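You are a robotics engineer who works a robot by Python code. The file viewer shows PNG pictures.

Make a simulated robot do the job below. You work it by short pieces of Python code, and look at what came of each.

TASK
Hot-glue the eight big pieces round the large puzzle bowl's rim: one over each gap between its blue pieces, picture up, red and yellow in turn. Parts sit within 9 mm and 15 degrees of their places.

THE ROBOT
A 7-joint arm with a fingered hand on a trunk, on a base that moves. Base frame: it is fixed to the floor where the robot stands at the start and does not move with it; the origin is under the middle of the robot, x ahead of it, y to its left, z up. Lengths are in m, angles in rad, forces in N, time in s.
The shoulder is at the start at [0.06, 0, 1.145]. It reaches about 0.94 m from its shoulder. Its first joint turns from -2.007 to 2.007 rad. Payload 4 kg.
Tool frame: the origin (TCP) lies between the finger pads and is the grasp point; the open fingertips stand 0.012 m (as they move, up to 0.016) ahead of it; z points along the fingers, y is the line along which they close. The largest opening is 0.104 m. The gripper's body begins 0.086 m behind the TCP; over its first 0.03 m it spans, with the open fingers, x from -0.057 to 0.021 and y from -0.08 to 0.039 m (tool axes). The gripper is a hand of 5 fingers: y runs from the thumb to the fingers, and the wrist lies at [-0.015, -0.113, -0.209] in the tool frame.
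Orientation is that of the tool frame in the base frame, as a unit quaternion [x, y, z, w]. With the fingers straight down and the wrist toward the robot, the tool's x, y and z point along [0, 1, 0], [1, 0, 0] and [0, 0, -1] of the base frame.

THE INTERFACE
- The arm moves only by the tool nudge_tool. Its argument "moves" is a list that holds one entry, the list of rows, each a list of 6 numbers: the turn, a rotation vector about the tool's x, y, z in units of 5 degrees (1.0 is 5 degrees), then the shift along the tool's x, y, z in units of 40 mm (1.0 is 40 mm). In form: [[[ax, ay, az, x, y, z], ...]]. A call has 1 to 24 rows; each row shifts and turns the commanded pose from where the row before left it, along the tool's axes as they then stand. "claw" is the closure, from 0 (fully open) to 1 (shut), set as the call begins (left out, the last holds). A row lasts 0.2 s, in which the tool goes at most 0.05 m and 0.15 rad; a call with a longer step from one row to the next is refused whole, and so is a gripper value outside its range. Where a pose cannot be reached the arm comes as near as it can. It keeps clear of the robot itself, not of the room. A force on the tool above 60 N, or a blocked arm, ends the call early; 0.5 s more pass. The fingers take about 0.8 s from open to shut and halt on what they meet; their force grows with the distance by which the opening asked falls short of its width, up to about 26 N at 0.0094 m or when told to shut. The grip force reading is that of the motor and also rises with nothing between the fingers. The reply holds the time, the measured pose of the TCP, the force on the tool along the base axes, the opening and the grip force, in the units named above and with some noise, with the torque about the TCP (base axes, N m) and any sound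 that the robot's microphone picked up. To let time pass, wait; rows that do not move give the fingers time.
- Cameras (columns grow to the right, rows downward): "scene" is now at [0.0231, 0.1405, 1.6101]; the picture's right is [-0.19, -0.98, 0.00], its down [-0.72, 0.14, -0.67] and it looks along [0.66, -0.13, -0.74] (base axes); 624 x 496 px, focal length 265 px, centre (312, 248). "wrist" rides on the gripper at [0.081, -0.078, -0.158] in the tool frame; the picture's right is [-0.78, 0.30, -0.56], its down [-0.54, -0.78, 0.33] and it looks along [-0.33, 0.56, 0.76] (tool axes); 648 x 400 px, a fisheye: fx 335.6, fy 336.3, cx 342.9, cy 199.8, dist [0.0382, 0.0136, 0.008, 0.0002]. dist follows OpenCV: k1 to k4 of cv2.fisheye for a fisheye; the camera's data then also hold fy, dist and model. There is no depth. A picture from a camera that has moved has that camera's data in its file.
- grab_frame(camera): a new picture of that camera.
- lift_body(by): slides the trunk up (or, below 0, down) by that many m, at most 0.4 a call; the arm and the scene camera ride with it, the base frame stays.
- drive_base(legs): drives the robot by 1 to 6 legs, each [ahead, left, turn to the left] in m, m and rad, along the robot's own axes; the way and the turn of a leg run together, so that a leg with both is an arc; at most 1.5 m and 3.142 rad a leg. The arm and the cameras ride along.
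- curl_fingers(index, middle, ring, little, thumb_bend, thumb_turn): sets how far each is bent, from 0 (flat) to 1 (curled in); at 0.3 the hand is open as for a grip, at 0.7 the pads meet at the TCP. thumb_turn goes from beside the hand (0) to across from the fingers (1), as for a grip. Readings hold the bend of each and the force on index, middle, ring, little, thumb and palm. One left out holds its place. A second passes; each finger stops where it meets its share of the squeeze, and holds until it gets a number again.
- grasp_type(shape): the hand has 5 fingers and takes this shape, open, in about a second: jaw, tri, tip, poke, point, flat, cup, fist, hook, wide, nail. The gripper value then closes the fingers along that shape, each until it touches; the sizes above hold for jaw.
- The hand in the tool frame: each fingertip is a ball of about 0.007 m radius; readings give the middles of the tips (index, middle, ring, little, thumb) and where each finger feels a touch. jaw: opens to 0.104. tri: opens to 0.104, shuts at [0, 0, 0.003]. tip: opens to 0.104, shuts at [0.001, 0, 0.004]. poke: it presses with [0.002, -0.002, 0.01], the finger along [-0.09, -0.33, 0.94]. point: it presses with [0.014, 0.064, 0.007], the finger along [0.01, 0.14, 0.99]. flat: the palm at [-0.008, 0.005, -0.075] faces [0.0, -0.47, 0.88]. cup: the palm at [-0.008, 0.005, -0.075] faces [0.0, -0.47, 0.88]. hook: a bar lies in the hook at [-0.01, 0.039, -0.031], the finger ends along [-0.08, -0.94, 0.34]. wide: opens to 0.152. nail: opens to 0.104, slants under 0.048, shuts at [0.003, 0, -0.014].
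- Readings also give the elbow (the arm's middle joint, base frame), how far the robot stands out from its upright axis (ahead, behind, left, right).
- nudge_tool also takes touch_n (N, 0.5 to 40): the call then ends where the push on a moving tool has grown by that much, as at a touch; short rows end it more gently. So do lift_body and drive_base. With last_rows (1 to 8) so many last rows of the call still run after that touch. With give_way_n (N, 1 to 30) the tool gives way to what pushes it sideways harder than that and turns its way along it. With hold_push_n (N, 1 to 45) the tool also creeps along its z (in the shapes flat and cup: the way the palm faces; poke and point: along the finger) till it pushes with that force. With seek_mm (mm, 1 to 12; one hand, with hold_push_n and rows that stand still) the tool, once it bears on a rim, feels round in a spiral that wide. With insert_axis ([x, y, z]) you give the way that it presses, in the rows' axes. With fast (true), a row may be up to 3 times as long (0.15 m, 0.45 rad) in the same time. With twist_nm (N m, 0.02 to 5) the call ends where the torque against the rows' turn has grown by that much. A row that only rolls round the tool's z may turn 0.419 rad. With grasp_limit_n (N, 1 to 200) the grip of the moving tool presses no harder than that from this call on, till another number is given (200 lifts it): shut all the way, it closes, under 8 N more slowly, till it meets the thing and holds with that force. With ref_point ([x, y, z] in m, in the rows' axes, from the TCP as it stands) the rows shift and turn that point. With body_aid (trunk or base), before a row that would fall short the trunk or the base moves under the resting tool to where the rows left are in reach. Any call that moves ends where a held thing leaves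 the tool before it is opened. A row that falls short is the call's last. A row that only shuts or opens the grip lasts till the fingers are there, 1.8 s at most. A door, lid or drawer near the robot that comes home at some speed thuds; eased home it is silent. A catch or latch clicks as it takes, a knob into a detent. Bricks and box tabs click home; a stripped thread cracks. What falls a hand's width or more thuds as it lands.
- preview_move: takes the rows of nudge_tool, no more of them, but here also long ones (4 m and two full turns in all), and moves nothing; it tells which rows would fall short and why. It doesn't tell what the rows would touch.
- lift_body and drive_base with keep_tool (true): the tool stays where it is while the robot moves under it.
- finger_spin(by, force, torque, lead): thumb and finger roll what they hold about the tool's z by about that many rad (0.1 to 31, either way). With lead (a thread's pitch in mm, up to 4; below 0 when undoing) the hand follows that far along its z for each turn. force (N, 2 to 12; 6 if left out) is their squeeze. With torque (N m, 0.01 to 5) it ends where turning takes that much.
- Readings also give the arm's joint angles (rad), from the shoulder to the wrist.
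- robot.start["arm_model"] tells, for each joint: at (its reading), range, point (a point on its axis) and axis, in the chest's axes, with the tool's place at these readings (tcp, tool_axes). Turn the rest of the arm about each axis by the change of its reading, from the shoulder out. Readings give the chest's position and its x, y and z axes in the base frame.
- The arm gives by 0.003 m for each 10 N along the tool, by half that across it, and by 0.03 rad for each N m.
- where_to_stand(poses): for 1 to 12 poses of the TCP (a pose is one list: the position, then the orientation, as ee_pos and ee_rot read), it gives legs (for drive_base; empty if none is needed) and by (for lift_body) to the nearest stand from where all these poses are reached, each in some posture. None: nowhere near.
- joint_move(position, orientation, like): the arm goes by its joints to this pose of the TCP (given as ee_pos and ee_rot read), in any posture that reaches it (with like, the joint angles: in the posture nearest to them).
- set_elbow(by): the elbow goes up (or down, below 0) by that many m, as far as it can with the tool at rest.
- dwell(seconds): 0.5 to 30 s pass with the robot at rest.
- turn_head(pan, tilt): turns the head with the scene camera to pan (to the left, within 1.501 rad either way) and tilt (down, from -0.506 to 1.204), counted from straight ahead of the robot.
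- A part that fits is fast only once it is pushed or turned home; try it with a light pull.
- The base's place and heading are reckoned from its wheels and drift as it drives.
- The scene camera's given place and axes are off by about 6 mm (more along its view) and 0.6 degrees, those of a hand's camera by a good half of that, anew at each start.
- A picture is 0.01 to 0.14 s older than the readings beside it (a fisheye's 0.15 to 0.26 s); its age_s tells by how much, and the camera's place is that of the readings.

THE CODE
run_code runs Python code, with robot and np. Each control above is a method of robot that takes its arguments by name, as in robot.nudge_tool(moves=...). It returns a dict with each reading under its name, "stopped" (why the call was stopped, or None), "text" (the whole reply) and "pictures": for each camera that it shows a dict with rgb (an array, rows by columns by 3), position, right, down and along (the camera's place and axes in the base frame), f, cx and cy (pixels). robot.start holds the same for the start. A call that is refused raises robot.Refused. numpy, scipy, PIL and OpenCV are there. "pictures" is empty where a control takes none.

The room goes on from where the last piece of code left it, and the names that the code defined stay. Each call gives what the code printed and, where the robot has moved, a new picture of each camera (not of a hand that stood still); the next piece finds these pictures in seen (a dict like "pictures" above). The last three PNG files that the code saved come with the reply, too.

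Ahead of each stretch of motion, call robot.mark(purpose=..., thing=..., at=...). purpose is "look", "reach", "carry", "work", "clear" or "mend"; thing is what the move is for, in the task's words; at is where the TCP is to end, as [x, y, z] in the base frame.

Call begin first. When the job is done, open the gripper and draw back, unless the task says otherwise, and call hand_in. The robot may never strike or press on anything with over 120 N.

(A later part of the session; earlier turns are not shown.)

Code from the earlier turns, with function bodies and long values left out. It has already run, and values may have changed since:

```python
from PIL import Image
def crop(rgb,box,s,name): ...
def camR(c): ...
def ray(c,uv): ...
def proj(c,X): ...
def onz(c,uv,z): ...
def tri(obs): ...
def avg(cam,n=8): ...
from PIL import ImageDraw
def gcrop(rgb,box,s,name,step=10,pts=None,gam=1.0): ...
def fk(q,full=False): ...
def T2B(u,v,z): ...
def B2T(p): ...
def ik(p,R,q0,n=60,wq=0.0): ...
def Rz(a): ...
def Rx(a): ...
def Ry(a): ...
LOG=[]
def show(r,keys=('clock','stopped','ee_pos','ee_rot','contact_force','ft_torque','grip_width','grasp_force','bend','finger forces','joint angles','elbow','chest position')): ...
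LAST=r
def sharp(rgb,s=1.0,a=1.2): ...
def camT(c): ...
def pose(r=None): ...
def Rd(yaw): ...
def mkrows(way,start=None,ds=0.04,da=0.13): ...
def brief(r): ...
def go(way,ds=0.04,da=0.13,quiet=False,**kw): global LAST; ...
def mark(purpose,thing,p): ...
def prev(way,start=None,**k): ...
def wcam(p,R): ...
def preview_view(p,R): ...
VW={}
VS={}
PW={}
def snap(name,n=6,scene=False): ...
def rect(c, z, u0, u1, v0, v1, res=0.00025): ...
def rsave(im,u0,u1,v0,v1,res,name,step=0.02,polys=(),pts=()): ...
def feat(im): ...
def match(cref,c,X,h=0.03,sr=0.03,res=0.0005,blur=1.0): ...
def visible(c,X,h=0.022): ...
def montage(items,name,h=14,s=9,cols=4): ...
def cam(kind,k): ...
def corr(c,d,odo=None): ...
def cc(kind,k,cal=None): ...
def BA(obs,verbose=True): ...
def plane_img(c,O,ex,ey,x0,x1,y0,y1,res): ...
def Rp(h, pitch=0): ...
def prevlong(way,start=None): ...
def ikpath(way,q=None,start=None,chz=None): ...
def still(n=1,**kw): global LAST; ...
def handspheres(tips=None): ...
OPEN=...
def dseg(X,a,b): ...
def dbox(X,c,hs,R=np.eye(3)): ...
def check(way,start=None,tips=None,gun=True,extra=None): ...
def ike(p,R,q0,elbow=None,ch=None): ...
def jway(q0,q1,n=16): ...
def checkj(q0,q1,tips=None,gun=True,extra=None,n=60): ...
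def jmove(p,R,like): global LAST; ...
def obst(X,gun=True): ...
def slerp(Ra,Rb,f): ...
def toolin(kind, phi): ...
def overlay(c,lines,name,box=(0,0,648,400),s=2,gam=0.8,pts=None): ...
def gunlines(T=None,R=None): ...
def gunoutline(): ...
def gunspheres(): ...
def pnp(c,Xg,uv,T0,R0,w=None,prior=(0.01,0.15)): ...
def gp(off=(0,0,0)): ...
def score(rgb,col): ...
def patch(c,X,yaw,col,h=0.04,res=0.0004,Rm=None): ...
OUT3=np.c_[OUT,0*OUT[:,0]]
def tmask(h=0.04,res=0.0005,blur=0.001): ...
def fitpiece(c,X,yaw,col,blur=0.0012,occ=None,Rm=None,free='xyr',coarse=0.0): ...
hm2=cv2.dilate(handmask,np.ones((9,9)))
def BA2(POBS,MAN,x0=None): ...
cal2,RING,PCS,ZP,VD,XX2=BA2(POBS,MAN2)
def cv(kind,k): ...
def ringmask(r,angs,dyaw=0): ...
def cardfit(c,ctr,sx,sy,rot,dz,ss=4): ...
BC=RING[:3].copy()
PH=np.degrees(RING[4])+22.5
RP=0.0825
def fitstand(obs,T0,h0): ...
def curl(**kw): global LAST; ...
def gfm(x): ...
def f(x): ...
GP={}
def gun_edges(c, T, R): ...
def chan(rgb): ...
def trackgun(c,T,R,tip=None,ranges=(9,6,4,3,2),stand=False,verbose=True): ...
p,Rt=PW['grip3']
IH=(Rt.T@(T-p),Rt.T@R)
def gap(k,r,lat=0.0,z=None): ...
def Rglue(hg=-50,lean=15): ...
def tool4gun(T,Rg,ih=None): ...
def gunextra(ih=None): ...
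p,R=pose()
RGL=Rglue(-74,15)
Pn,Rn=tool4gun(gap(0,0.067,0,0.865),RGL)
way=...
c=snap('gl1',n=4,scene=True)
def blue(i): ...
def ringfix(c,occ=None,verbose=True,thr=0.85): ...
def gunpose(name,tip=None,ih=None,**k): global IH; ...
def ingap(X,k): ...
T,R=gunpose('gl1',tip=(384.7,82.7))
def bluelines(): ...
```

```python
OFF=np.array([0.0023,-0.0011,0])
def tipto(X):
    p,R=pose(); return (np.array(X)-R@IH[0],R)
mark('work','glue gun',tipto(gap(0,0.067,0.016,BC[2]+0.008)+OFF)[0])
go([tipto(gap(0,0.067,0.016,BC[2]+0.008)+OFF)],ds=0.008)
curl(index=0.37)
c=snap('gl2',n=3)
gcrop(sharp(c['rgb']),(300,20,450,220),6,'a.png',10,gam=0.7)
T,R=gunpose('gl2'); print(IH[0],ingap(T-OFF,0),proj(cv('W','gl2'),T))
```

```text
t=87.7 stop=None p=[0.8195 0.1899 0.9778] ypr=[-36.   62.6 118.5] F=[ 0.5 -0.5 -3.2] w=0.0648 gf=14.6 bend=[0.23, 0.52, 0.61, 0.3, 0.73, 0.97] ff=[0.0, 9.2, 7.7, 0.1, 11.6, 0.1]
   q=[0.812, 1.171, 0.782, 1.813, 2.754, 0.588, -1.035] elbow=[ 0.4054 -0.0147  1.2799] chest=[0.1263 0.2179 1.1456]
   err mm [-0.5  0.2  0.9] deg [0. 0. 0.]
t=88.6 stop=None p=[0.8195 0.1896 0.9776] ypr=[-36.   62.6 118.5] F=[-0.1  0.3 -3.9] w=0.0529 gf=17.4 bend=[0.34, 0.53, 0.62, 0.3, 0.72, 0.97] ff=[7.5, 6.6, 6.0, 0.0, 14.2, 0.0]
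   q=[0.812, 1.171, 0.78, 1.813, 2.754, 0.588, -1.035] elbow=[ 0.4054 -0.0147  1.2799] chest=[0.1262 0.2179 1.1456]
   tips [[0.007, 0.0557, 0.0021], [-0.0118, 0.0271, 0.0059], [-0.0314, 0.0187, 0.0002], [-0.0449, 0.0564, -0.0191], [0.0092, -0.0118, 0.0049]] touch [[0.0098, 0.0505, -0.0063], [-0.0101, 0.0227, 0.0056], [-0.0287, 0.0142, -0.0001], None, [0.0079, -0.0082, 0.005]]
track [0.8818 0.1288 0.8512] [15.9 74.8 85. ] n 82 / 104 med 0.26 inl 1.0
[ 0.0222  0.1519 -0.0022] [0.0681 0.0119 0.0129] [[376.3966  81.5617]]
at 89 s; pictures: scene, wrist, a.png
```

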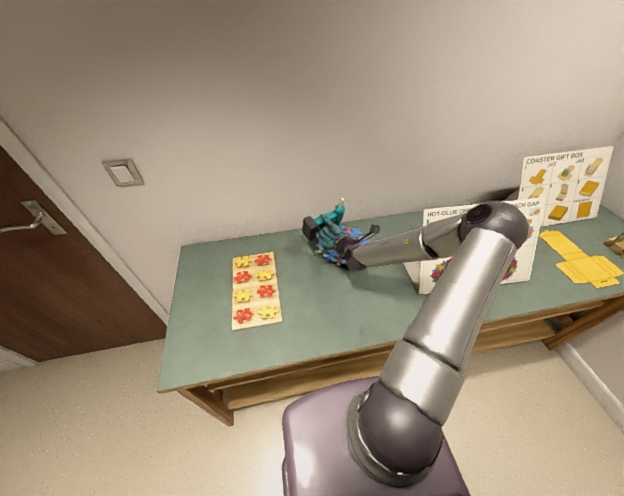

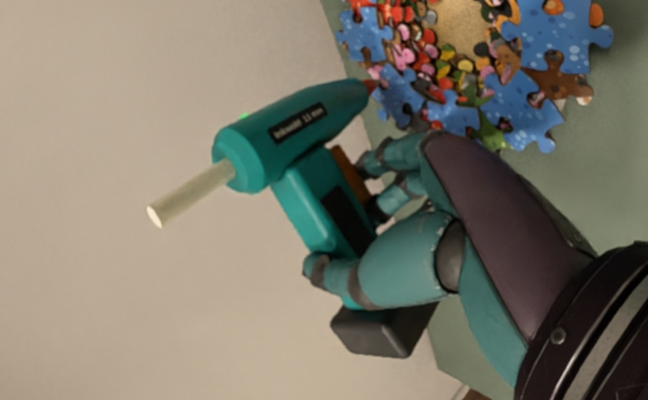

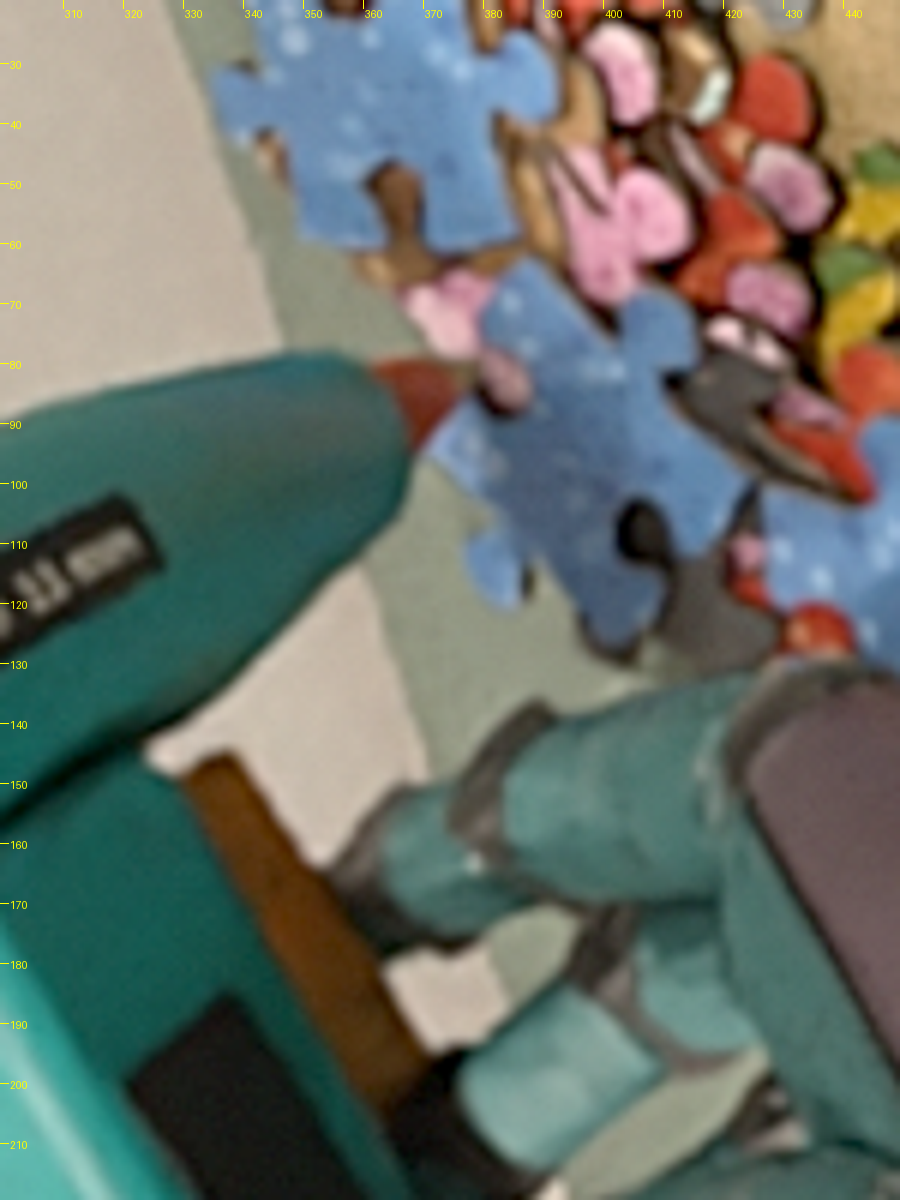

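```python
curl(index=0.46)
print(LAST['text'][-300:])
c=snap('gl3',n=3)
gcrop(sharp(c['rgb']),(300,20,450,220),6,'a.png',10,gam=0.7)
T,R=gunpose('gl3'); print(IH[0],ingap(T-OFF,0),proj(cv('W','gl3'),T))
```

```text
t=89.5 stop=None p=[0.8195 0.1896 0.9776] ypr=[-36.   62.6 118.5] F=[ 0.1  0.8 -3.9] w=0.0514 gf=17.6 bend=[0.35, 0.53, 0.62, 0.3, 0.72, 0.98] ff=[8.2, 6.3, 6.0, 0.0, 14.6, 0.0]
   q=[0.812, 1.171, 0.78, 1.813, 2.754, 0.588, -1.035] elbow=[ 0.4054 -0.0147  1.2799] chest=[0.1262 0.2179 1.1456]
   tips [[0.0069, 0.0537, 0.0024], [-0.0118, 0.0271, 0.0059], [-0.0314, 0.0187, 0.0002], [-0.0449, 0.0564, -0.0191], [0.0094, -0.0123, 0.0044]] touch [[0.009, 0.0505, -0.0027], [-0.0095, 0.0216, 0.0055], [-0.0282, 0.0144, 0.0001], None, [0.0072, -0.0069, 0.0053]]
1.2799]
trunk travel left (down, up): [-0.727, 0.263]
robot x, y, heading: [0.1764, 0.1813, -0.272]
stands out: [0.732, 0.276, 0.276, 0.317]
chest position: [0.1791, 0.177, 1.1456]
chest axes: [[0.964, -0.2659, -0.002], [0.2659, 0.964, 0.0002], [0.0018, -0.0007, 1.0]]
head pan, tilt: [-0.194, 0.829]
track [0.8806 0.1256 0.8543] [ 9.2 75.4 78.3] n 79 / 104 med 0.27 inl 0.99
[ 0.0257  0.1496 -0.004 ] [0.066  0.0092 0.016 ] [[374.0321  79.0371]]
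at 90 s; pictures: scene, wrist, a.png
```

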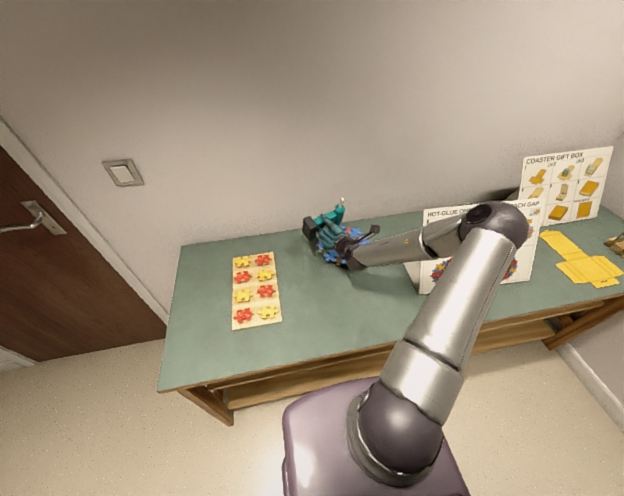

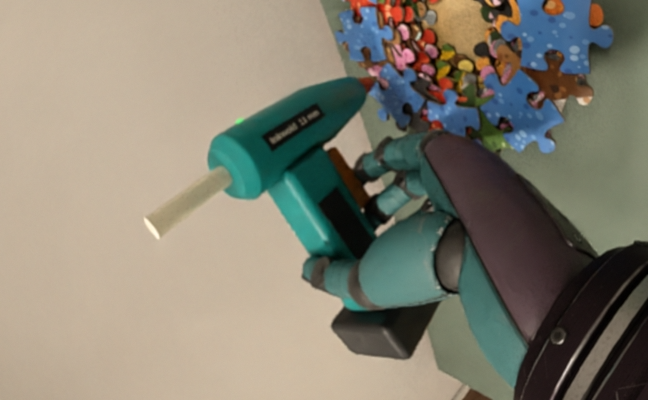

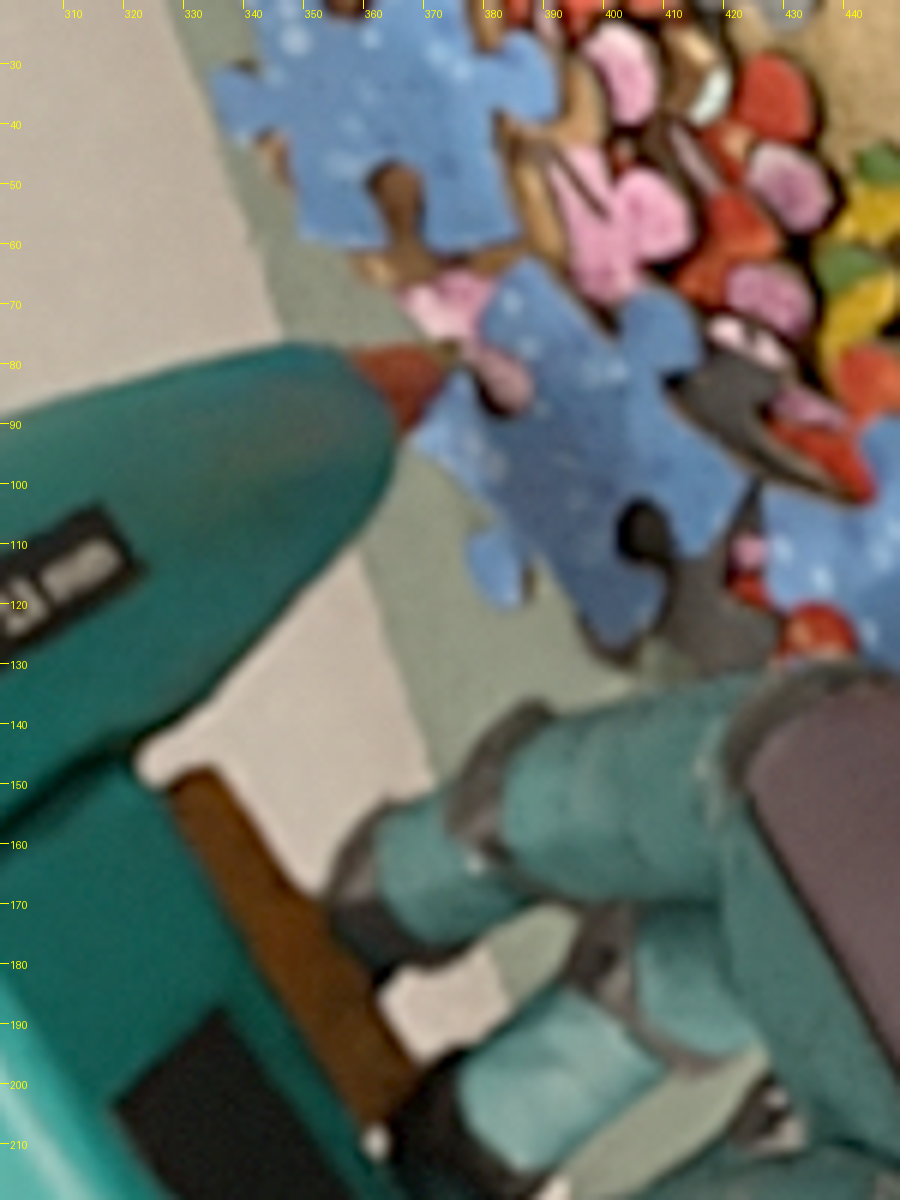

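```python
IH1=IH
ims=[]
for name,tip in [('grip3',(385.5,76.5)),('gl1',(384.7,82.7)),('gl2',(380,80.5)),('gl3',(376.5,77.5))]:
    T,R=gunpose(name,tip=tip,ih=IH1); c=dict(cv('W',name)); c['rgb']=(255*(sharp(c['rgb'])/255.)**0.55).astype(np.uint8)
    I=plane_img(c,T+R@[0,-0.007,0],R[:,0],R[:,2],-0.125,-0.065,-0.08,-0.005,0.0002); d=ImageDraw.Draw(I)
    for s_ in np.arange(-0.1,-0.079,0.005): d.line([((s_+0.125)/0.0002,60),((s_+0.125)/0.0002,330)],fill=(255,0,255))
    ims.append(np.array(I)[:375,:300]); print(name,IH[0],ingap(T-OFF,0))
Image.fromarray(np.hstack(ims)).save('a.png')
```

```text
track [0.6295 0.1733 0.948 ] [ 2.5 10.3 -3. ] n 87 / 104 med 0.22 inl 1.0
grip3 [ 0.0191  0.149  -0.0085] [-0.1618  0.125   0.1098]
track [0.8868 0.122  0.8616] [25.5 75.6 95. ] n 83 / 104 med 0.23 inl 0.99
gl1 [ 0.0164  0.1537 -0.0038] [0.071  0.004  0.0233]
track [0.8796 0.1288 0.8491] [16.7 76.5 85.4] n 85 / 104 med 0.25 inl 0.96
gl2 [ 0.0206  0.1529 -0.0045] [0.066  0.0125 0.0109]
track [0.8792 0.125  0.8525] [ 8.3 76.7 77.4] n 82 / 104 med 0.27 inl 0.98
gl3 [ 0.025   0.1508 -0.0059] [0.0646 0.009  0.0142]
at 90 s; pictures: a.png
```

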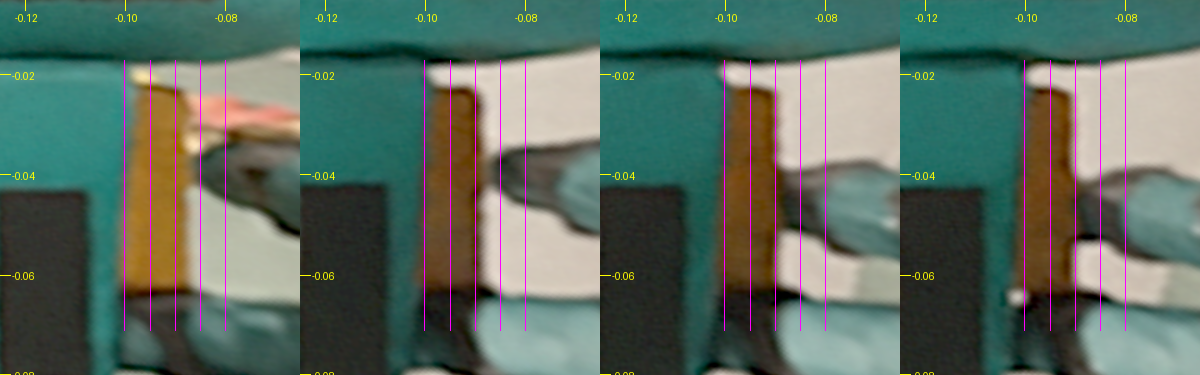

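```python
def keep(name,r):
    VW[name]=camT(r['pictures']['wrist']); PW[name]=pose(r)
p,R=pose()
mark('work','glue gun',p+[0,0,-0.007])
r=go([(p+[0,0,-0.004],R),(p+[0,0,-0.007],R)]+[(p+[0,0,-0.007],R)]*4,claw=1.0,grasp_limit_n=200); keep('sq1',r); r1=r
r=still(3,claw=1.0,grasp_limit_n=12); keep('sq2',r)
print(r1['fingertips'],r1.get('touch'));print(r['fingertips'],r.get('touch'))
c=snap('sq3',n=4)
gcrop(sharp(VW['sq1']['rgb']),(290,10,450,220),5.5,'a.png',10,gam=0.7);gcrop(sharp(c['rgb']),(290,10,450,220),5.5,'b.png',10,gam=0.7)
```

```text
t=90.8 stop=None p=[0.8199 0.1887 0.9706] ypr=[-36.   62.6 118.5] F=[-0.  -0.2 -3.4] w=0.0278 gf=26.2 bend=[0.37, 0.52, 0.55, 0.54, 0.74, 0.99] ff=[13.7, 15.3, 0.5, 0.2, 25.7, 0.0]
   q=[0.808, 1.187, 0.773, 1.806, 2.744, 0.597, -1.033] elbow=[ 0.4093 -0.0148  1.2782] chest=[0.1262 0.2179 1.1456]
   err mm [ 0.5 -0.9  0. ] deg [0. 0. 0.]
Traceback (most recent call last):
  File "code64", line 6, in <module>
    r=go([(p+[0,0,-0.004],R),(p+[0,0,-0.007],R)]+[(p+[0,0,-0.007],R)]*4,claw=1.0,grasp_limit_n=200); keep('sq1',r); r1=r
                                                                                                     ~~~~^^^^^^^^^
  File "code64", line 3, in keep
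    VW[name]=camT(r['pictures']['wrist']); PW[name]=pose(r)
                  ~~~~~~~~~~~~~^^^^^^^^^
KeyError: 'wrist'
at 91 s; pictures: scene, wrist
```

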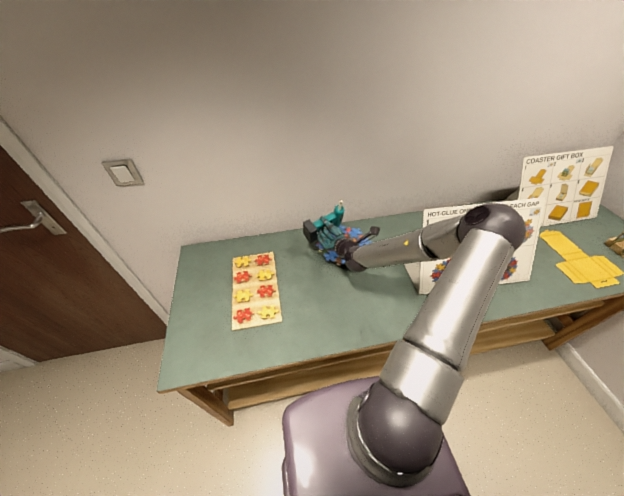

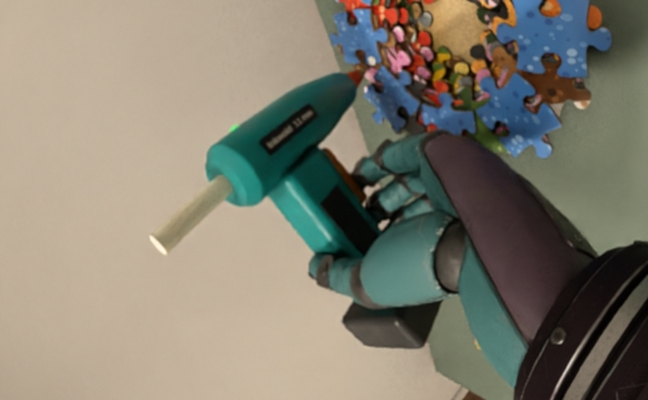

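```python
r1=LAST; VW['sq1']=camT(seen['wrist']); PW['sq1']=pose()
r=still(3,claw=1.0,grasp_limit_n=13)
print(r1['fingertips'],r1.get('touch'));print(r['fingertips'],r.get('touch'))
c=snap('sq3',n=3)
gcrop(sharp(VW['sq1']['rgb']),(290,10,450,220),5.5,'a.png',10,gam=0.7);gcrop(sharp(c['rgb']),(290,10,450,220),5.5,'b.png',10,gam=0.7)
```

```text
t=92.0 stop=None p=[0.8199 0.1887 0.9707] ypr=[-36.   62.6 118.5] F=[-0.4  0.3 -4. ] w=0.0276 gf=12.5 bend=[0.36, 0.53, 0.55, 0.54, 0.73, 0.98] ff=[9.9, 9.1, 0.1, 0.1, 15.1, 0.0]
   q=[0.808, 1.187, 0.773, 1.806, 2.744, 0.597, -1.035] elbow=[ 0.4094 -0.0131  1.2754] chest=[0.1262 0.2179 1.1456]
[[0.0062, 0.0512, 0.0029], [-0.0116, 0.0304, 0.0058], [-0.0269, 0.0272, 0.0005], [-0.0427, 0.0307, -0.0109], [0.0059, -0.0103, 0.004]] [[0.0077, 0.0464, 0.0008], [-0.0107, 0.0261, 0.0058], [-0.0261, 0.0206, 0.0005], None, [0.004, -0.0051, 0.0039]]
[[0.0044, 0.0515, 0.0028], [-0.0131, 0.0274, 0.0054], [-0.028, 0.0287, 0.0005], [-0.0427, 0.0307, -0.0109], [0.0072, -0.0107, 0.0042]] [[0.0071, 0.0481, -0.0017], [-0.0109, 0.0233, 0.0065], None, None, [0.0062, -0.0074, 0.0048]]
at 92 s; pictures: scene, wrist, a.png, b.png
```

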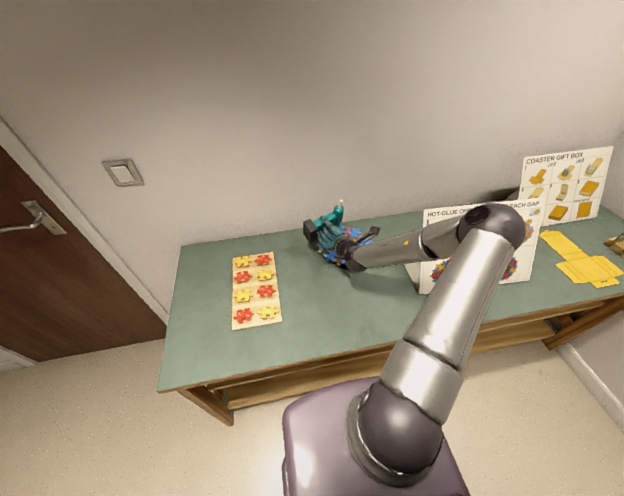

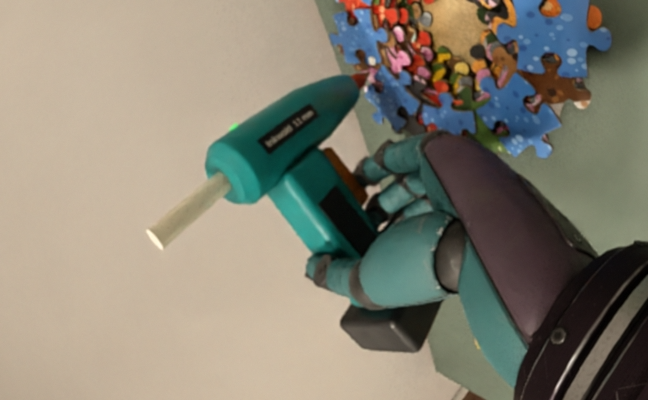

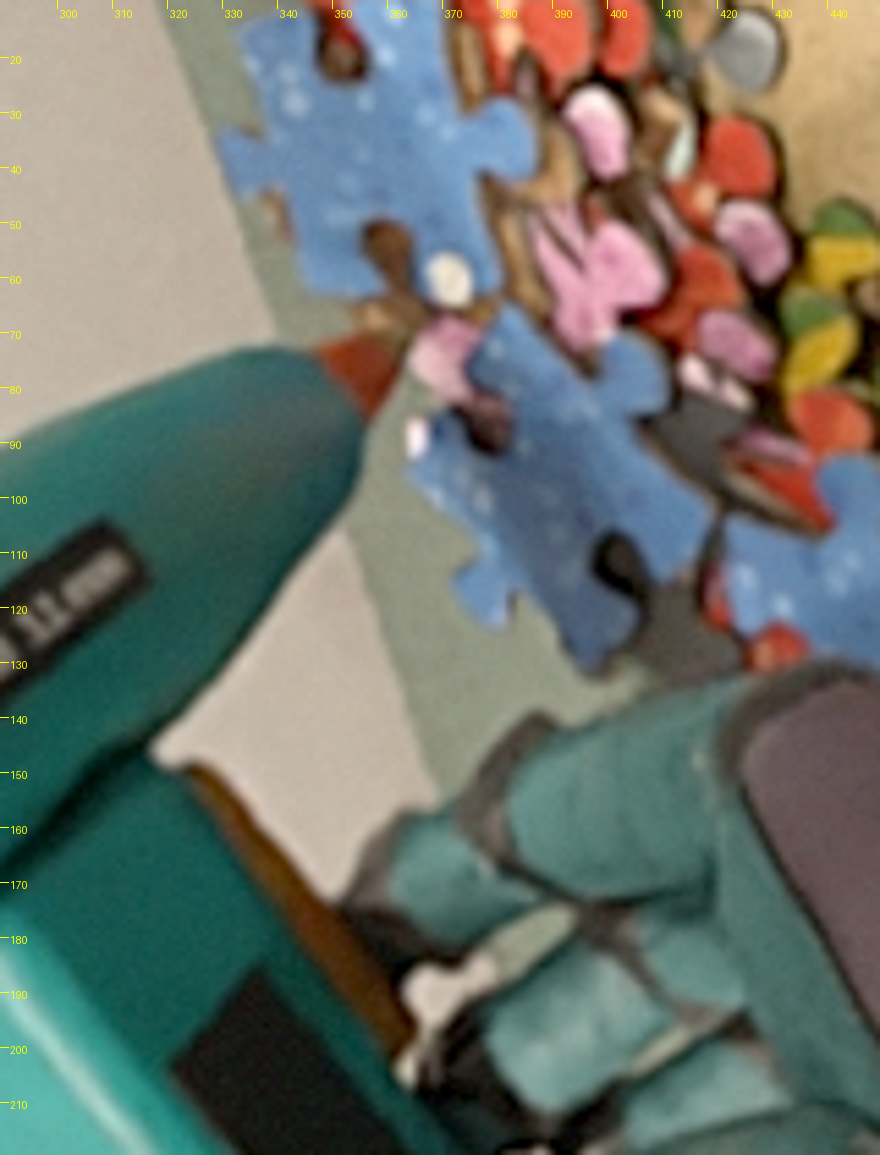

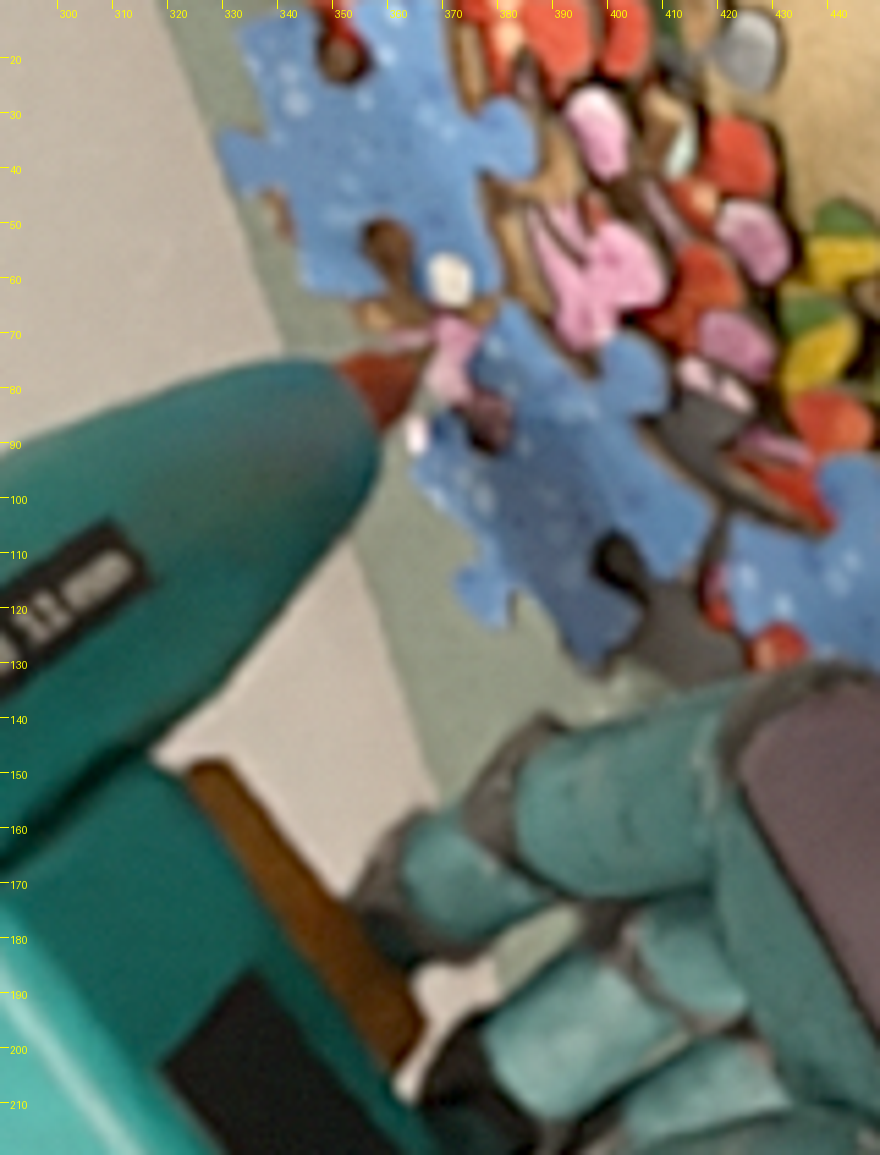

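```python
c=cv('W','sq3'); dab=onz(c,(371.3,60.3),BC[2]+0.001)[0]; print('dab',ingap(dab-OFF,0))
T,R=gunpose('sq1',tip=(363.5,66.5),ranges=(12,9,6,4,3,2)); IHS=IH; print('squeezed tip',ingap(T-OFF,0),IH[0],R[:,0])
p,R=pose(); d=gap(0,0.0675,0.0105)+OFF-dab; d[2]=-0.003
mark('work','glue gun',p+d)
go([(p+d,R)],ds=0.007,claw=1.0,grasp_limit_n=10)
still(4,claw=1.0,grasp_limit_n=200)
still(3,claw=1.0,grasp_limit_n=10)
c=snap('sq4',n=2)
gcrop(sharp(c['rgb']),(290,10,450,220),5.5,'b.png',10,gam=0.7)
```

```text
dab [ 0.0682 -0.0049  0.001 ]
track [0.8862 0.1182 0.8517] [-7.2 73.2 60.7] n 81 / 104 med 0.24 inl 1.0
squeezed tip [0.0694 0.0005 0.0135] [ 0.0348  0.1493 -0.0016] [ 0.2875 -0.0362 -0.9571]
t=93.1 stop=None p=[0.8155 0.2027 0.9667] ypr=[-36.   62.6 118.5] F=[ 0.9 -0.5 -3.7] w=0.0274 gf=9.7 bend=[0.35, 0.53, 0.55, 0.54, 0.74, 0.98] ff=[8.4, 7.8, 0.0, 0.8, 12.5, 0.0]
   q=[0.777, 1.183, 0.759, 1.827, 2.777, 0.635, -1.047] elbow=[ 0.4162 -0.0078  1.2779] chest=[0.1263 0.218  1.1456]
   err mm [ 0.6 -0.7 -1. ] deg [0. 0. 0.]
t=94.3 stop=None p=[0.8153 0.2027 0.9664] ypr=[-36.   62.6 118.5] F=[-0.9 -0.2 -3.5] w=0.0267 gf=26.4 bend=[0.37, 0.52, 0.56, 0.54, 0.75, 0.97] ff=[14.8, 13.9, 0.0, 0.5, 24.9, 0.0]
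   q=[0.777, 1.183, 0.759, 1.827, 2.777, 0.635, -1.047] elbow=[ 0.4162 -0.0078  1.2779] chest=[0.1262 0.2179 1.1456]
t=95.5 stop=None p=[0.8153 0.2027 0.9664] ypr=[-36.   62.6 118.5] F=[-0.2 -0.8 -3.8] w=0.027 gf=10.2 bend=[0.35, 0.52, 0.55, 0.53, 0.73, 0.99] ff=[8.2, 8.3, 0.0, 1.8, 13.3, 0.1]
   q=[0.777, 1.183, 0.759, 1.827, 2.777, 0.635, -1.047] elbow=[ 0.4162 -0.0078  1.2779] chest=[0.1262 0.2179 1.1456]
at 96 s; pictures: scene, wrist, b.png
```

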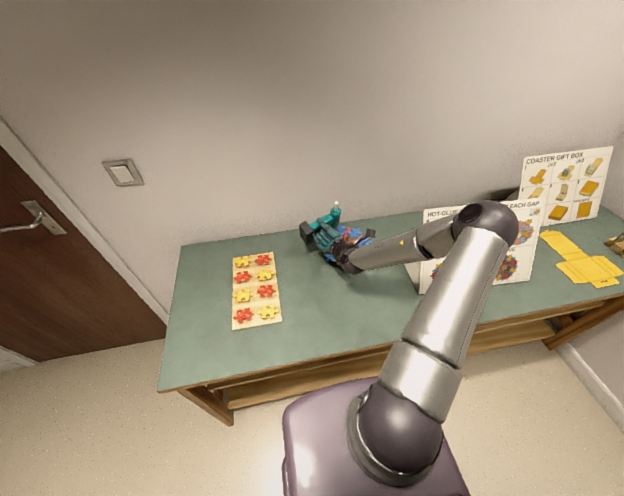

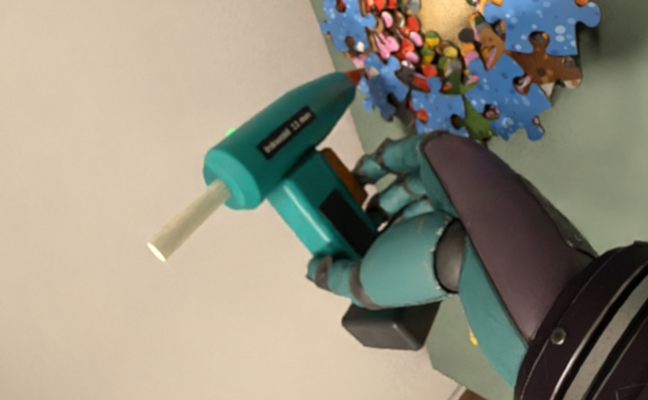

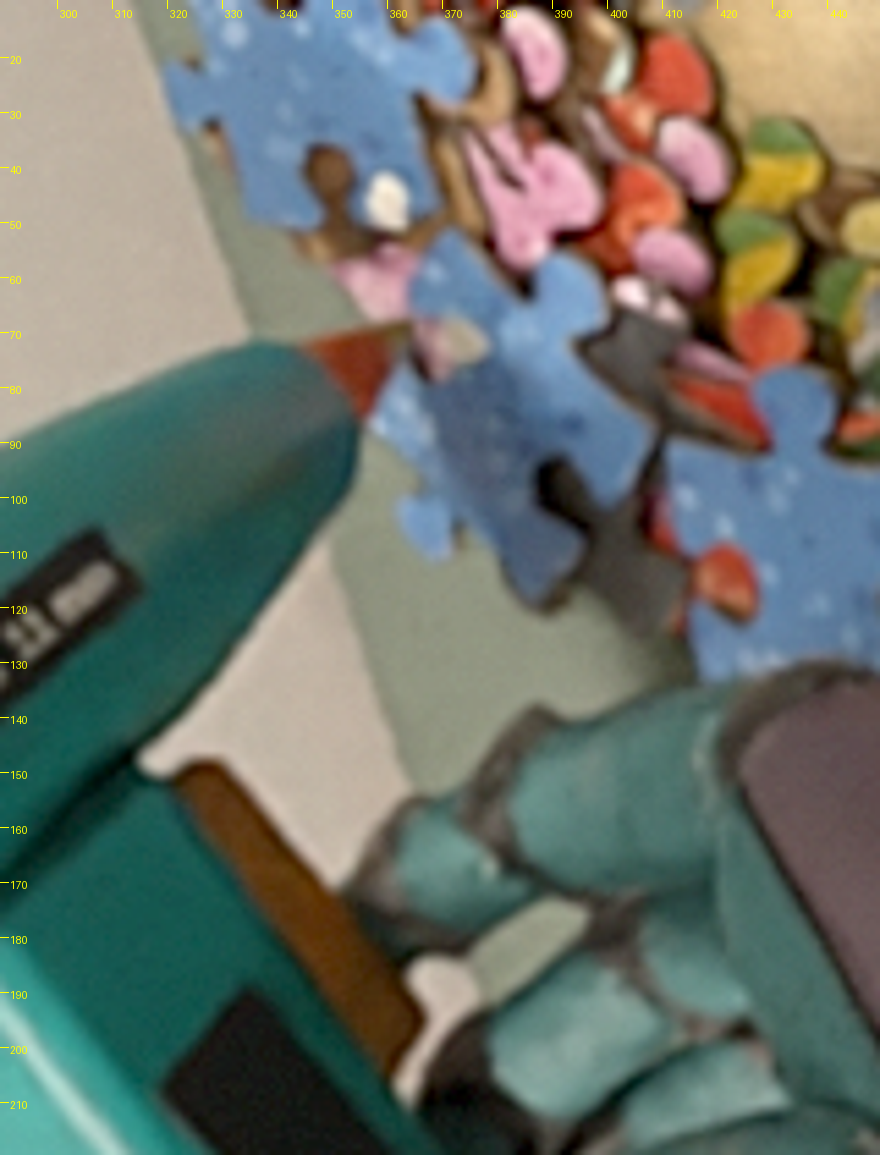

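```python
TGLUE=90.5
c=cv('W','sq4'); print('dab2',ingap(onz(c,(373.5,71.5),BC[2]+0.001)[0]-OFF,0),'dab1',ingap(onz(c,(360,46),BC[2]+0.001)[0]-OFF,0))
T,R=gunpose('sq4',tip=(364.5,68.3)); print(ingap(T-OFF,0),IH)
PARK=dict(tip=np.array([0.612,0.167,0.9395]),R=Rz(3))
def way_park(dz=0.012):
    p,R=pose(); Pn,Rn=tool4gun(PARK['tip']+[0,0,dz],PARK['R'])
    return [(p+[-0.01,0,0.035],R,0.025),((p+Pn)/2+[0,0,0.09],slerp(R,Rn,0.45)),(Pn+[0.015,0,0.05],slerp(R,Rn,0.93)),(Pn,Rn,0.02)]
way=way_park()
check(way,gun=False,extra=gunextra()); ikpath(way); print(prevlong(way),len(mkrows(way)))
```

```text
dab2 [0.0669 0.0183 0.001 ] dab1 [ 0.0663 -0.0057  0.001 ]
track [0.8777 0.1286 0.8491] [-13.4  74.4  55.1] n 83 / 104 med 0.25 inl 0.98
[0.0641 0.0129 0.0108] (array([ 0.0371,  0.1474, -0.0062]), array([[-0.2447,  0.0893,  0.9655],
       [ 0.9695,  0.0382,  0.2421],
       [-0.0153,  0.9953, -0.0959]]))
 seg 0 {'bowl': (0.011, 39, 0.2)}
 seg 1 {}
 seg 2 {}
 seg 3 {'table': (0.011, 59, 1.0)}
[0.8053 0.2027 1.0014] q [ 0.8   1.08  0.79  1.89  2.83  0.61 -1.04] err 0.0 elbow [ 0.4  -0.01  1.31] wrist [0.58 0.15 1.05]
[0.6468 0.18   1.0129] q [ 1.17  1.16  0.63  2.09  1.8   0.98 -1.18] err 0.0 elbow [ 0.31 -0.08  1.28] wrist [0.45 0.05 0.99]
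[0.4934 0.1572 0.9294] q [ 1.28  1.32  0.35  1.87  1.    1.35 -1.57] err 0.0 elbow [ 0.28 -0.11  1.23] wrist [ 0.39 -0.05  0.9 ]
[0.4784 0.1572 0.8794] q [ 1.26  1.44  0.31  1.75  0.91  1.37 -1.67] err 0.0 elbow [ 0.29 -0.11  1.19] wrist [ 0.39 -0.06  0.86]
every row is in reach 18
at 96 s; pictures: scene, wrist
```

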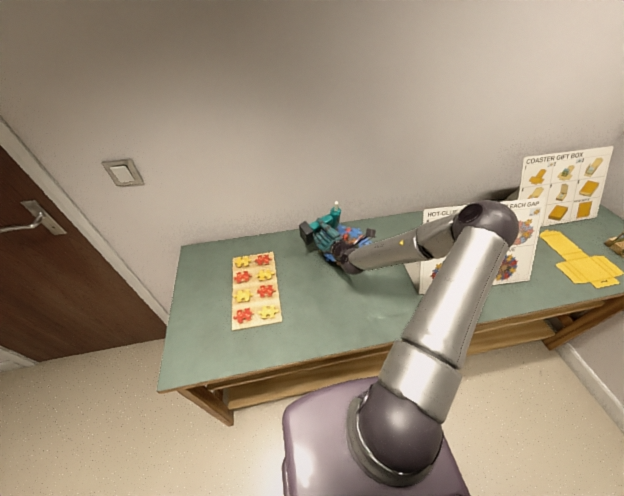

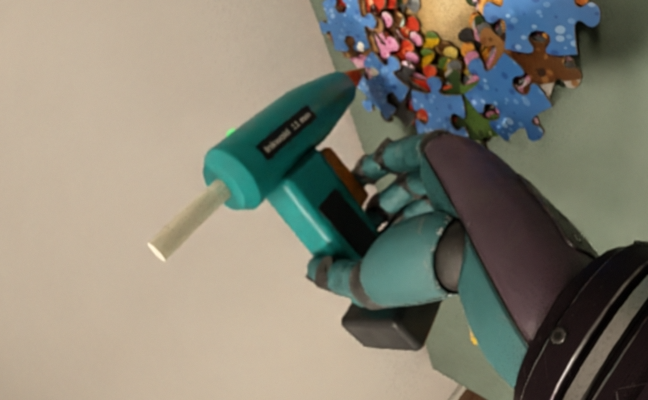

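```python
mark('carry','glue gun',way[-1][0])
go(way,da=0.13)
c=snap('pk1',n=2)
T,R=gunpose('pk1',ranges=(14,10,6,4,3,2)); print(IH)
overlay(cv('W','pk1'),gunlines(T,R),'a.png')
Pn,Rn=tool4gun(PARK['tip'],PARK['R']@Rx(-2)); check([(Pn,Rn)],gun=False); print(Pn)
```

```text
t=99.7 stop=None p=[0.4774 0.1581 0.8815] ypr=[  5.  -13.9  84.6] F=[-0.2  0.4 -3.4] w=0.0265 gf=10.6 bend=[0.36, 0.53, 0.55, 0.53, 0.72, 0.98] ff=[7.1, 6.4, 0.0, 1.0, 12.9, 0.1]
   q=[1.248, 1.438, 0.3, 1.751, 0.918, 1.381, -1.674] elbow=[ 0.2946 -0.1137  1.195 ] chest=[0.1256 0.2174 1.146 ]
   err mm [-0.9  0.9  2.1] deg [ 0.29  0.17 -0.15]
track [0.6086 0.1673 0.952 ] [5.2 0.5 2.3] n 81 / 104 med 0.22 inl 1.0
(array([ 0.0366,  0.1446, -0.0058]), array([[-0.2466,  0.1329,  0.96  ],
       [ 0.9688,  0.0069,  0.2479],
       [ 0.0263,  0.9911, -0.1304]]))
 seg 0 {'table': (0.017, 36, 0.33)}
[0.4814 0.1576 0.8679]
at 100 s; pictures: scene, wrist, a.png
```

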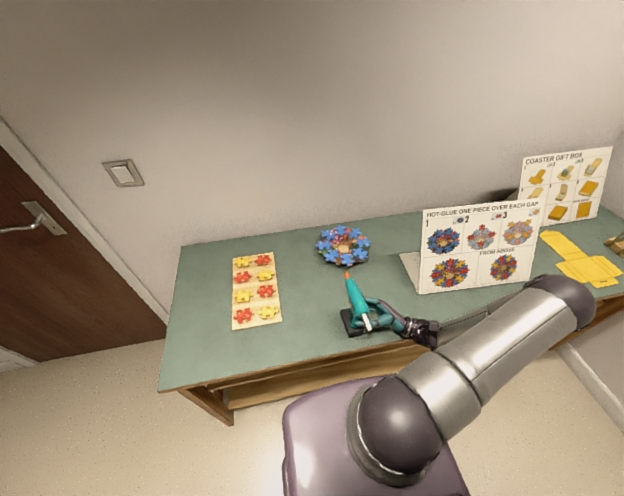

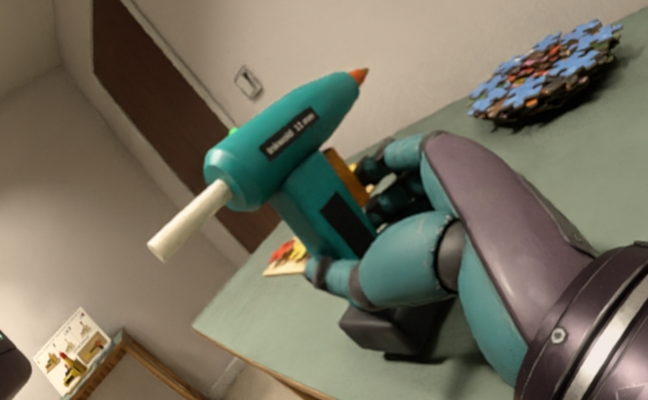

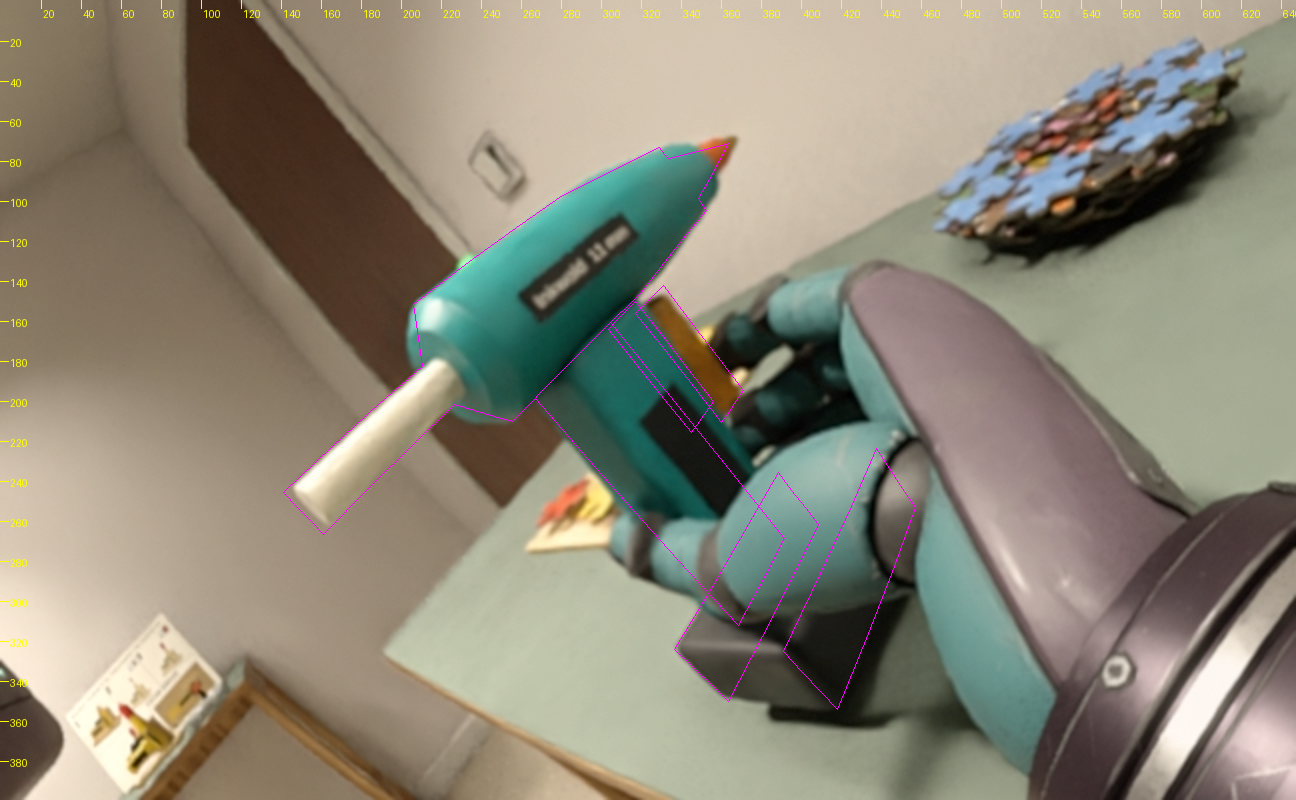

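```python
GUN=dict(PARK)
Pn,Rn=tool4gun(PARK['tip'],PARK['R']@Rx(-1))
PIECE={i:(np.r_[PCS[i,:2],ZP],np.degrees(PCS[i,2])) for i in range(8)}
def way_leave(p,R): return [(p+PARK['R']@[0.009,-0.012,0.002],R,0.008),(p+PARK['R']@[0.010,-0.07,0.016],R,0.02)]
def way_tray(p,R,i,yaw,dz=0.05):
    X=PIECE[i][0]; Rt=Rd(yaw)
    return [(p+[0.04,-0.01,0.10],slerp(R,Rd(30),0.35)),((0.63,0.14,1.03),slerp(R,Rd(30),0.8)),((X[0]-0.03,X[1]-0.08,0.94),slerp(Rd(30),Rt,0.6)),(X+[0,0,dz],Rt,0.035)]
w1=way_leave(Pn,Rn); w2=way_tray(*w1[-1][:2],1,-1)
check(w1+w2,start=(Pn,Rn),tips=OPEN); q=ikpath([(Pn,Rn)]+w1+w2); print(len(mkrows(w2,start=w1[-1][:2])))
Xp=gap(0,RP,0,0.845)
w3=[(PIECE[1][0],Rd(-1)),(PIECE[1][0]+[0,0,0.06],Rd(-1)),(Xp+[0,0,0.03],Rd(-74)),(Xp,Rd(-74))]
q=ikpath(w3,q=q,start=w2[-1][:2]); print(prevlong([(Pn,Rn)]+w1[1:]+w2+w3))
```

```text
seg 0 {'table': (0.013, 36, 1.0), 'gun': (0.008, 0, 0.5)}
 seg 1 {'table': (0.015, 36, 0.12), 'gun': (0.017, 0, 0.12)}
 seg 2 {}
 seg 3 {}
 seg 4 {}
 seg 5 {}
[0.4813 0.1588 0.8678] q [ 1.26  1.44  0.3   1.77  0.94  1.32 -1.74] err 0.0 elbow [ 0.29 -0.11  1.19] wrist [ 0.38 -0.06  0.86]
[0.491  0.1473 0.8698] q [ 1.25  1.44  0.31  1.73  0.95  1.34 -1.7 ] err 0.0 elbow [ 0.29 -0.11  1.19] wrist [ 0.39 -0.07  0.86]
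[0.495  0.0894 0.8838] q [ 1.27  1.4   0.29  1.61  0.91  1.46 -1.58] err 0.0 elbow [ 0.29 -0.11  1.2 ] wrist [ 0.39 -0.13  0.87]
[0.535  0.0794 0.9838] q [ 1.2   0.88  0.36  1.8   0.91  1.24 -1.6 ] err 0.0 elbow [ 0.28 -0.03  1.37] wrist [ 0.45 -0.12  1.07]
[0.63 0.14 1.03] q [ 0.85  0.5   0.43  1.87  0.86  0.75 -1.52] err 0.0 elbow [0.3  0.09 1.45] wrist [0.54 0.02 1.22]
[0.7849 0.3409 0.94  ] q [-0.33  0.8  -0.22  1.55  0.75  0.2  -0.67] err 0.0001 elbow [0.42 0.3  1.39] wrist [0.68 0.3  1.15]
[0.8149 0.4209 0.8659] q [-0.72  1.15 -0.62  1.31  0.84  0.27 -0.15] err 0.0 elbow [0.43 0.43 1.29] wrist [0.7  0.41 1.08]
20
[0.8149 0.4209 0.8159] q [-0.68  1.24 -0.55  1.27  0.87  0.19 -0.17] err 0.0 elbow [0.44 0.42 1.26] wrist [0.7  0.41 1.03]
[0.8149 0.4209 0.8759] q [-0.73  1.13 -0.63  1.32  0.84  0.29 -0.15] err 0.0 elbow [0.42 0.43 1.29] wrist [0.7  0.41 1.09]
[0.8966 0.1225 0.875 ] q [-0.31  1.59 -1.32  0.6   0.76  1.12  1.2 ] err 0.0001 elbow [0.52 0.32 1.14] wrist [0.85 0.23 1.08]
[0.8966 0.1225 0.845 ] q [-0.29  1.64 -1.31  0.56  0.77  1.09  1.24] err 0.0 elbow [0.52 0.32 1.12] wrist [0.85 0.23 1.05]
every row is in reach
at 100 s; pictures: scene, wrist
```

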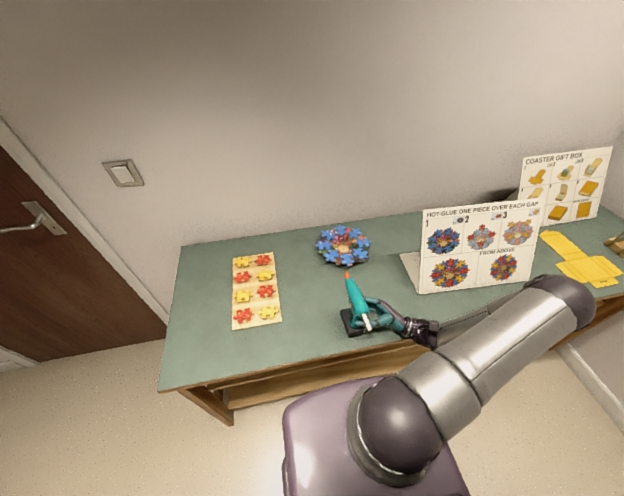

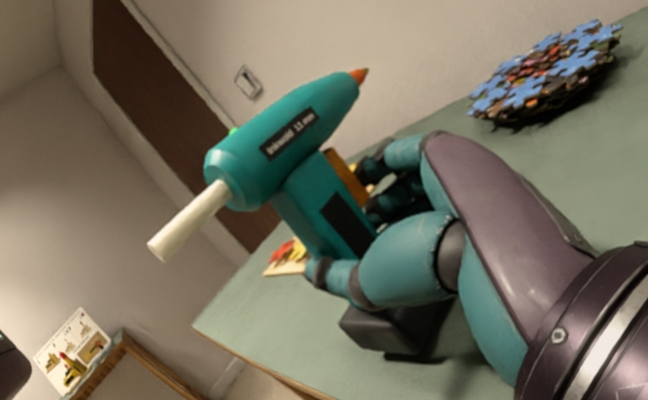

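```python
mark('carry','glue gun',Pn)
go([(Pn+[0,0,0.004],Rn,0.005),(Pn+[0,0,-0.006],Rn,0.003)],touch_n=2.5)
p,R=pose(); w1=way_leave(p,R)
mark('clear','glue gun',w1[-1][0])
r=robot.grasp_type(shape='tri'); LAST=r; LOG.append(r); brief(r); print(r['fingertips'])
go(w1)
c=snap('pk2',n=2)
T,R=trackgun(cv('W','pk2'),PARK['tip'],PARK['R'],stand=True,ranges=(14,10,6,4,3,2))[:2]
overlay(cv('W','pk2'),gunlines(T,R),'a.png')
```

```text
t=101.5 stop=stopped in row 6: the force on the tool changed by as much as was asked; the commanded pose now lies on the row's line, as far along as the tool got p=[0.4806 0.1576 0.8693] ypr=[  3.8 -14.5  81.3] F=[-0.1 -0.2 -2.3] w=0.0272 gf=9.9 bend=[0.36, 0.53, 0.55, 0.54, 0.71, 0.98] ff=[6.9, 6.7, 0.0, 0.1, 13.5, 0.0]
   q=[1.26, 1.443, 0.305, 1.761, 0.937, 1.326, -1.73] elbow=[ 0.2885 -0.1116  1.1948] chest=[0.1255 0.2174 1.1459]
   err mm [-0.8 -1.2  7.5] deg [ 0.13 -0.18  0.19]
t=102.3 stop=None p=[0.4806 0.1581 0.8694] ypr=[  3.9 -14.6  81.3] F=[-0.3 -0.4 -0.1] w=0.0987 gf=0.0 bend=[0.31, 0.32, 0.94, 0.93, 0.33, 0.97] ff=[0.0, 0.0, 0.0, 0.0, 0.0, 0.0]
   q=[1.258, 1.443, 0.305, 1.761, 0.937, 1.326, -1.731] elbow=[ 0.2885 -0.1116  1.1948] chest=[0.1254 0.2175 1.146 ]
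[[0.0086, 0.0563, 0.0026], [-0.0099, 0.0561, 0.0055], [-0.0247, -0.0075, -0.0529], [-0.0359, -0.009, -0.056], [-0.0003, -0.0559, 0.0028]]
t=104.6 stop=None p=[0.4966 0.0885 0.8841] ypr=[  3.9 -14.6  81.3] F=[ 0.   0.3 -0.6] w=0.098 gf=0.0 bend=[0.31, 0.3, 0.95, 0.96, 0.33, 0.97] ff=[0.1, 0.1, 0.1, 0.1, 0.1, 0.0]
   q=[1.276, 1.407, 0.3, 1.592, 0.901, 1.459, -1.567] elbow=[ 0.2828 -0.1115  1.2028] chest=[0.1254 0.2173 1.146 ]
   err mm [ 2.4  0.3 -1.2] deg [-0.05 -0.05  0.06]
track [0.6058 0.1581 0.9367] [8.3 1.8 0. ] n 63 / 104 med 0.46 inl 0.92
at 105 s; pictures: scene, wrist, a.png
```

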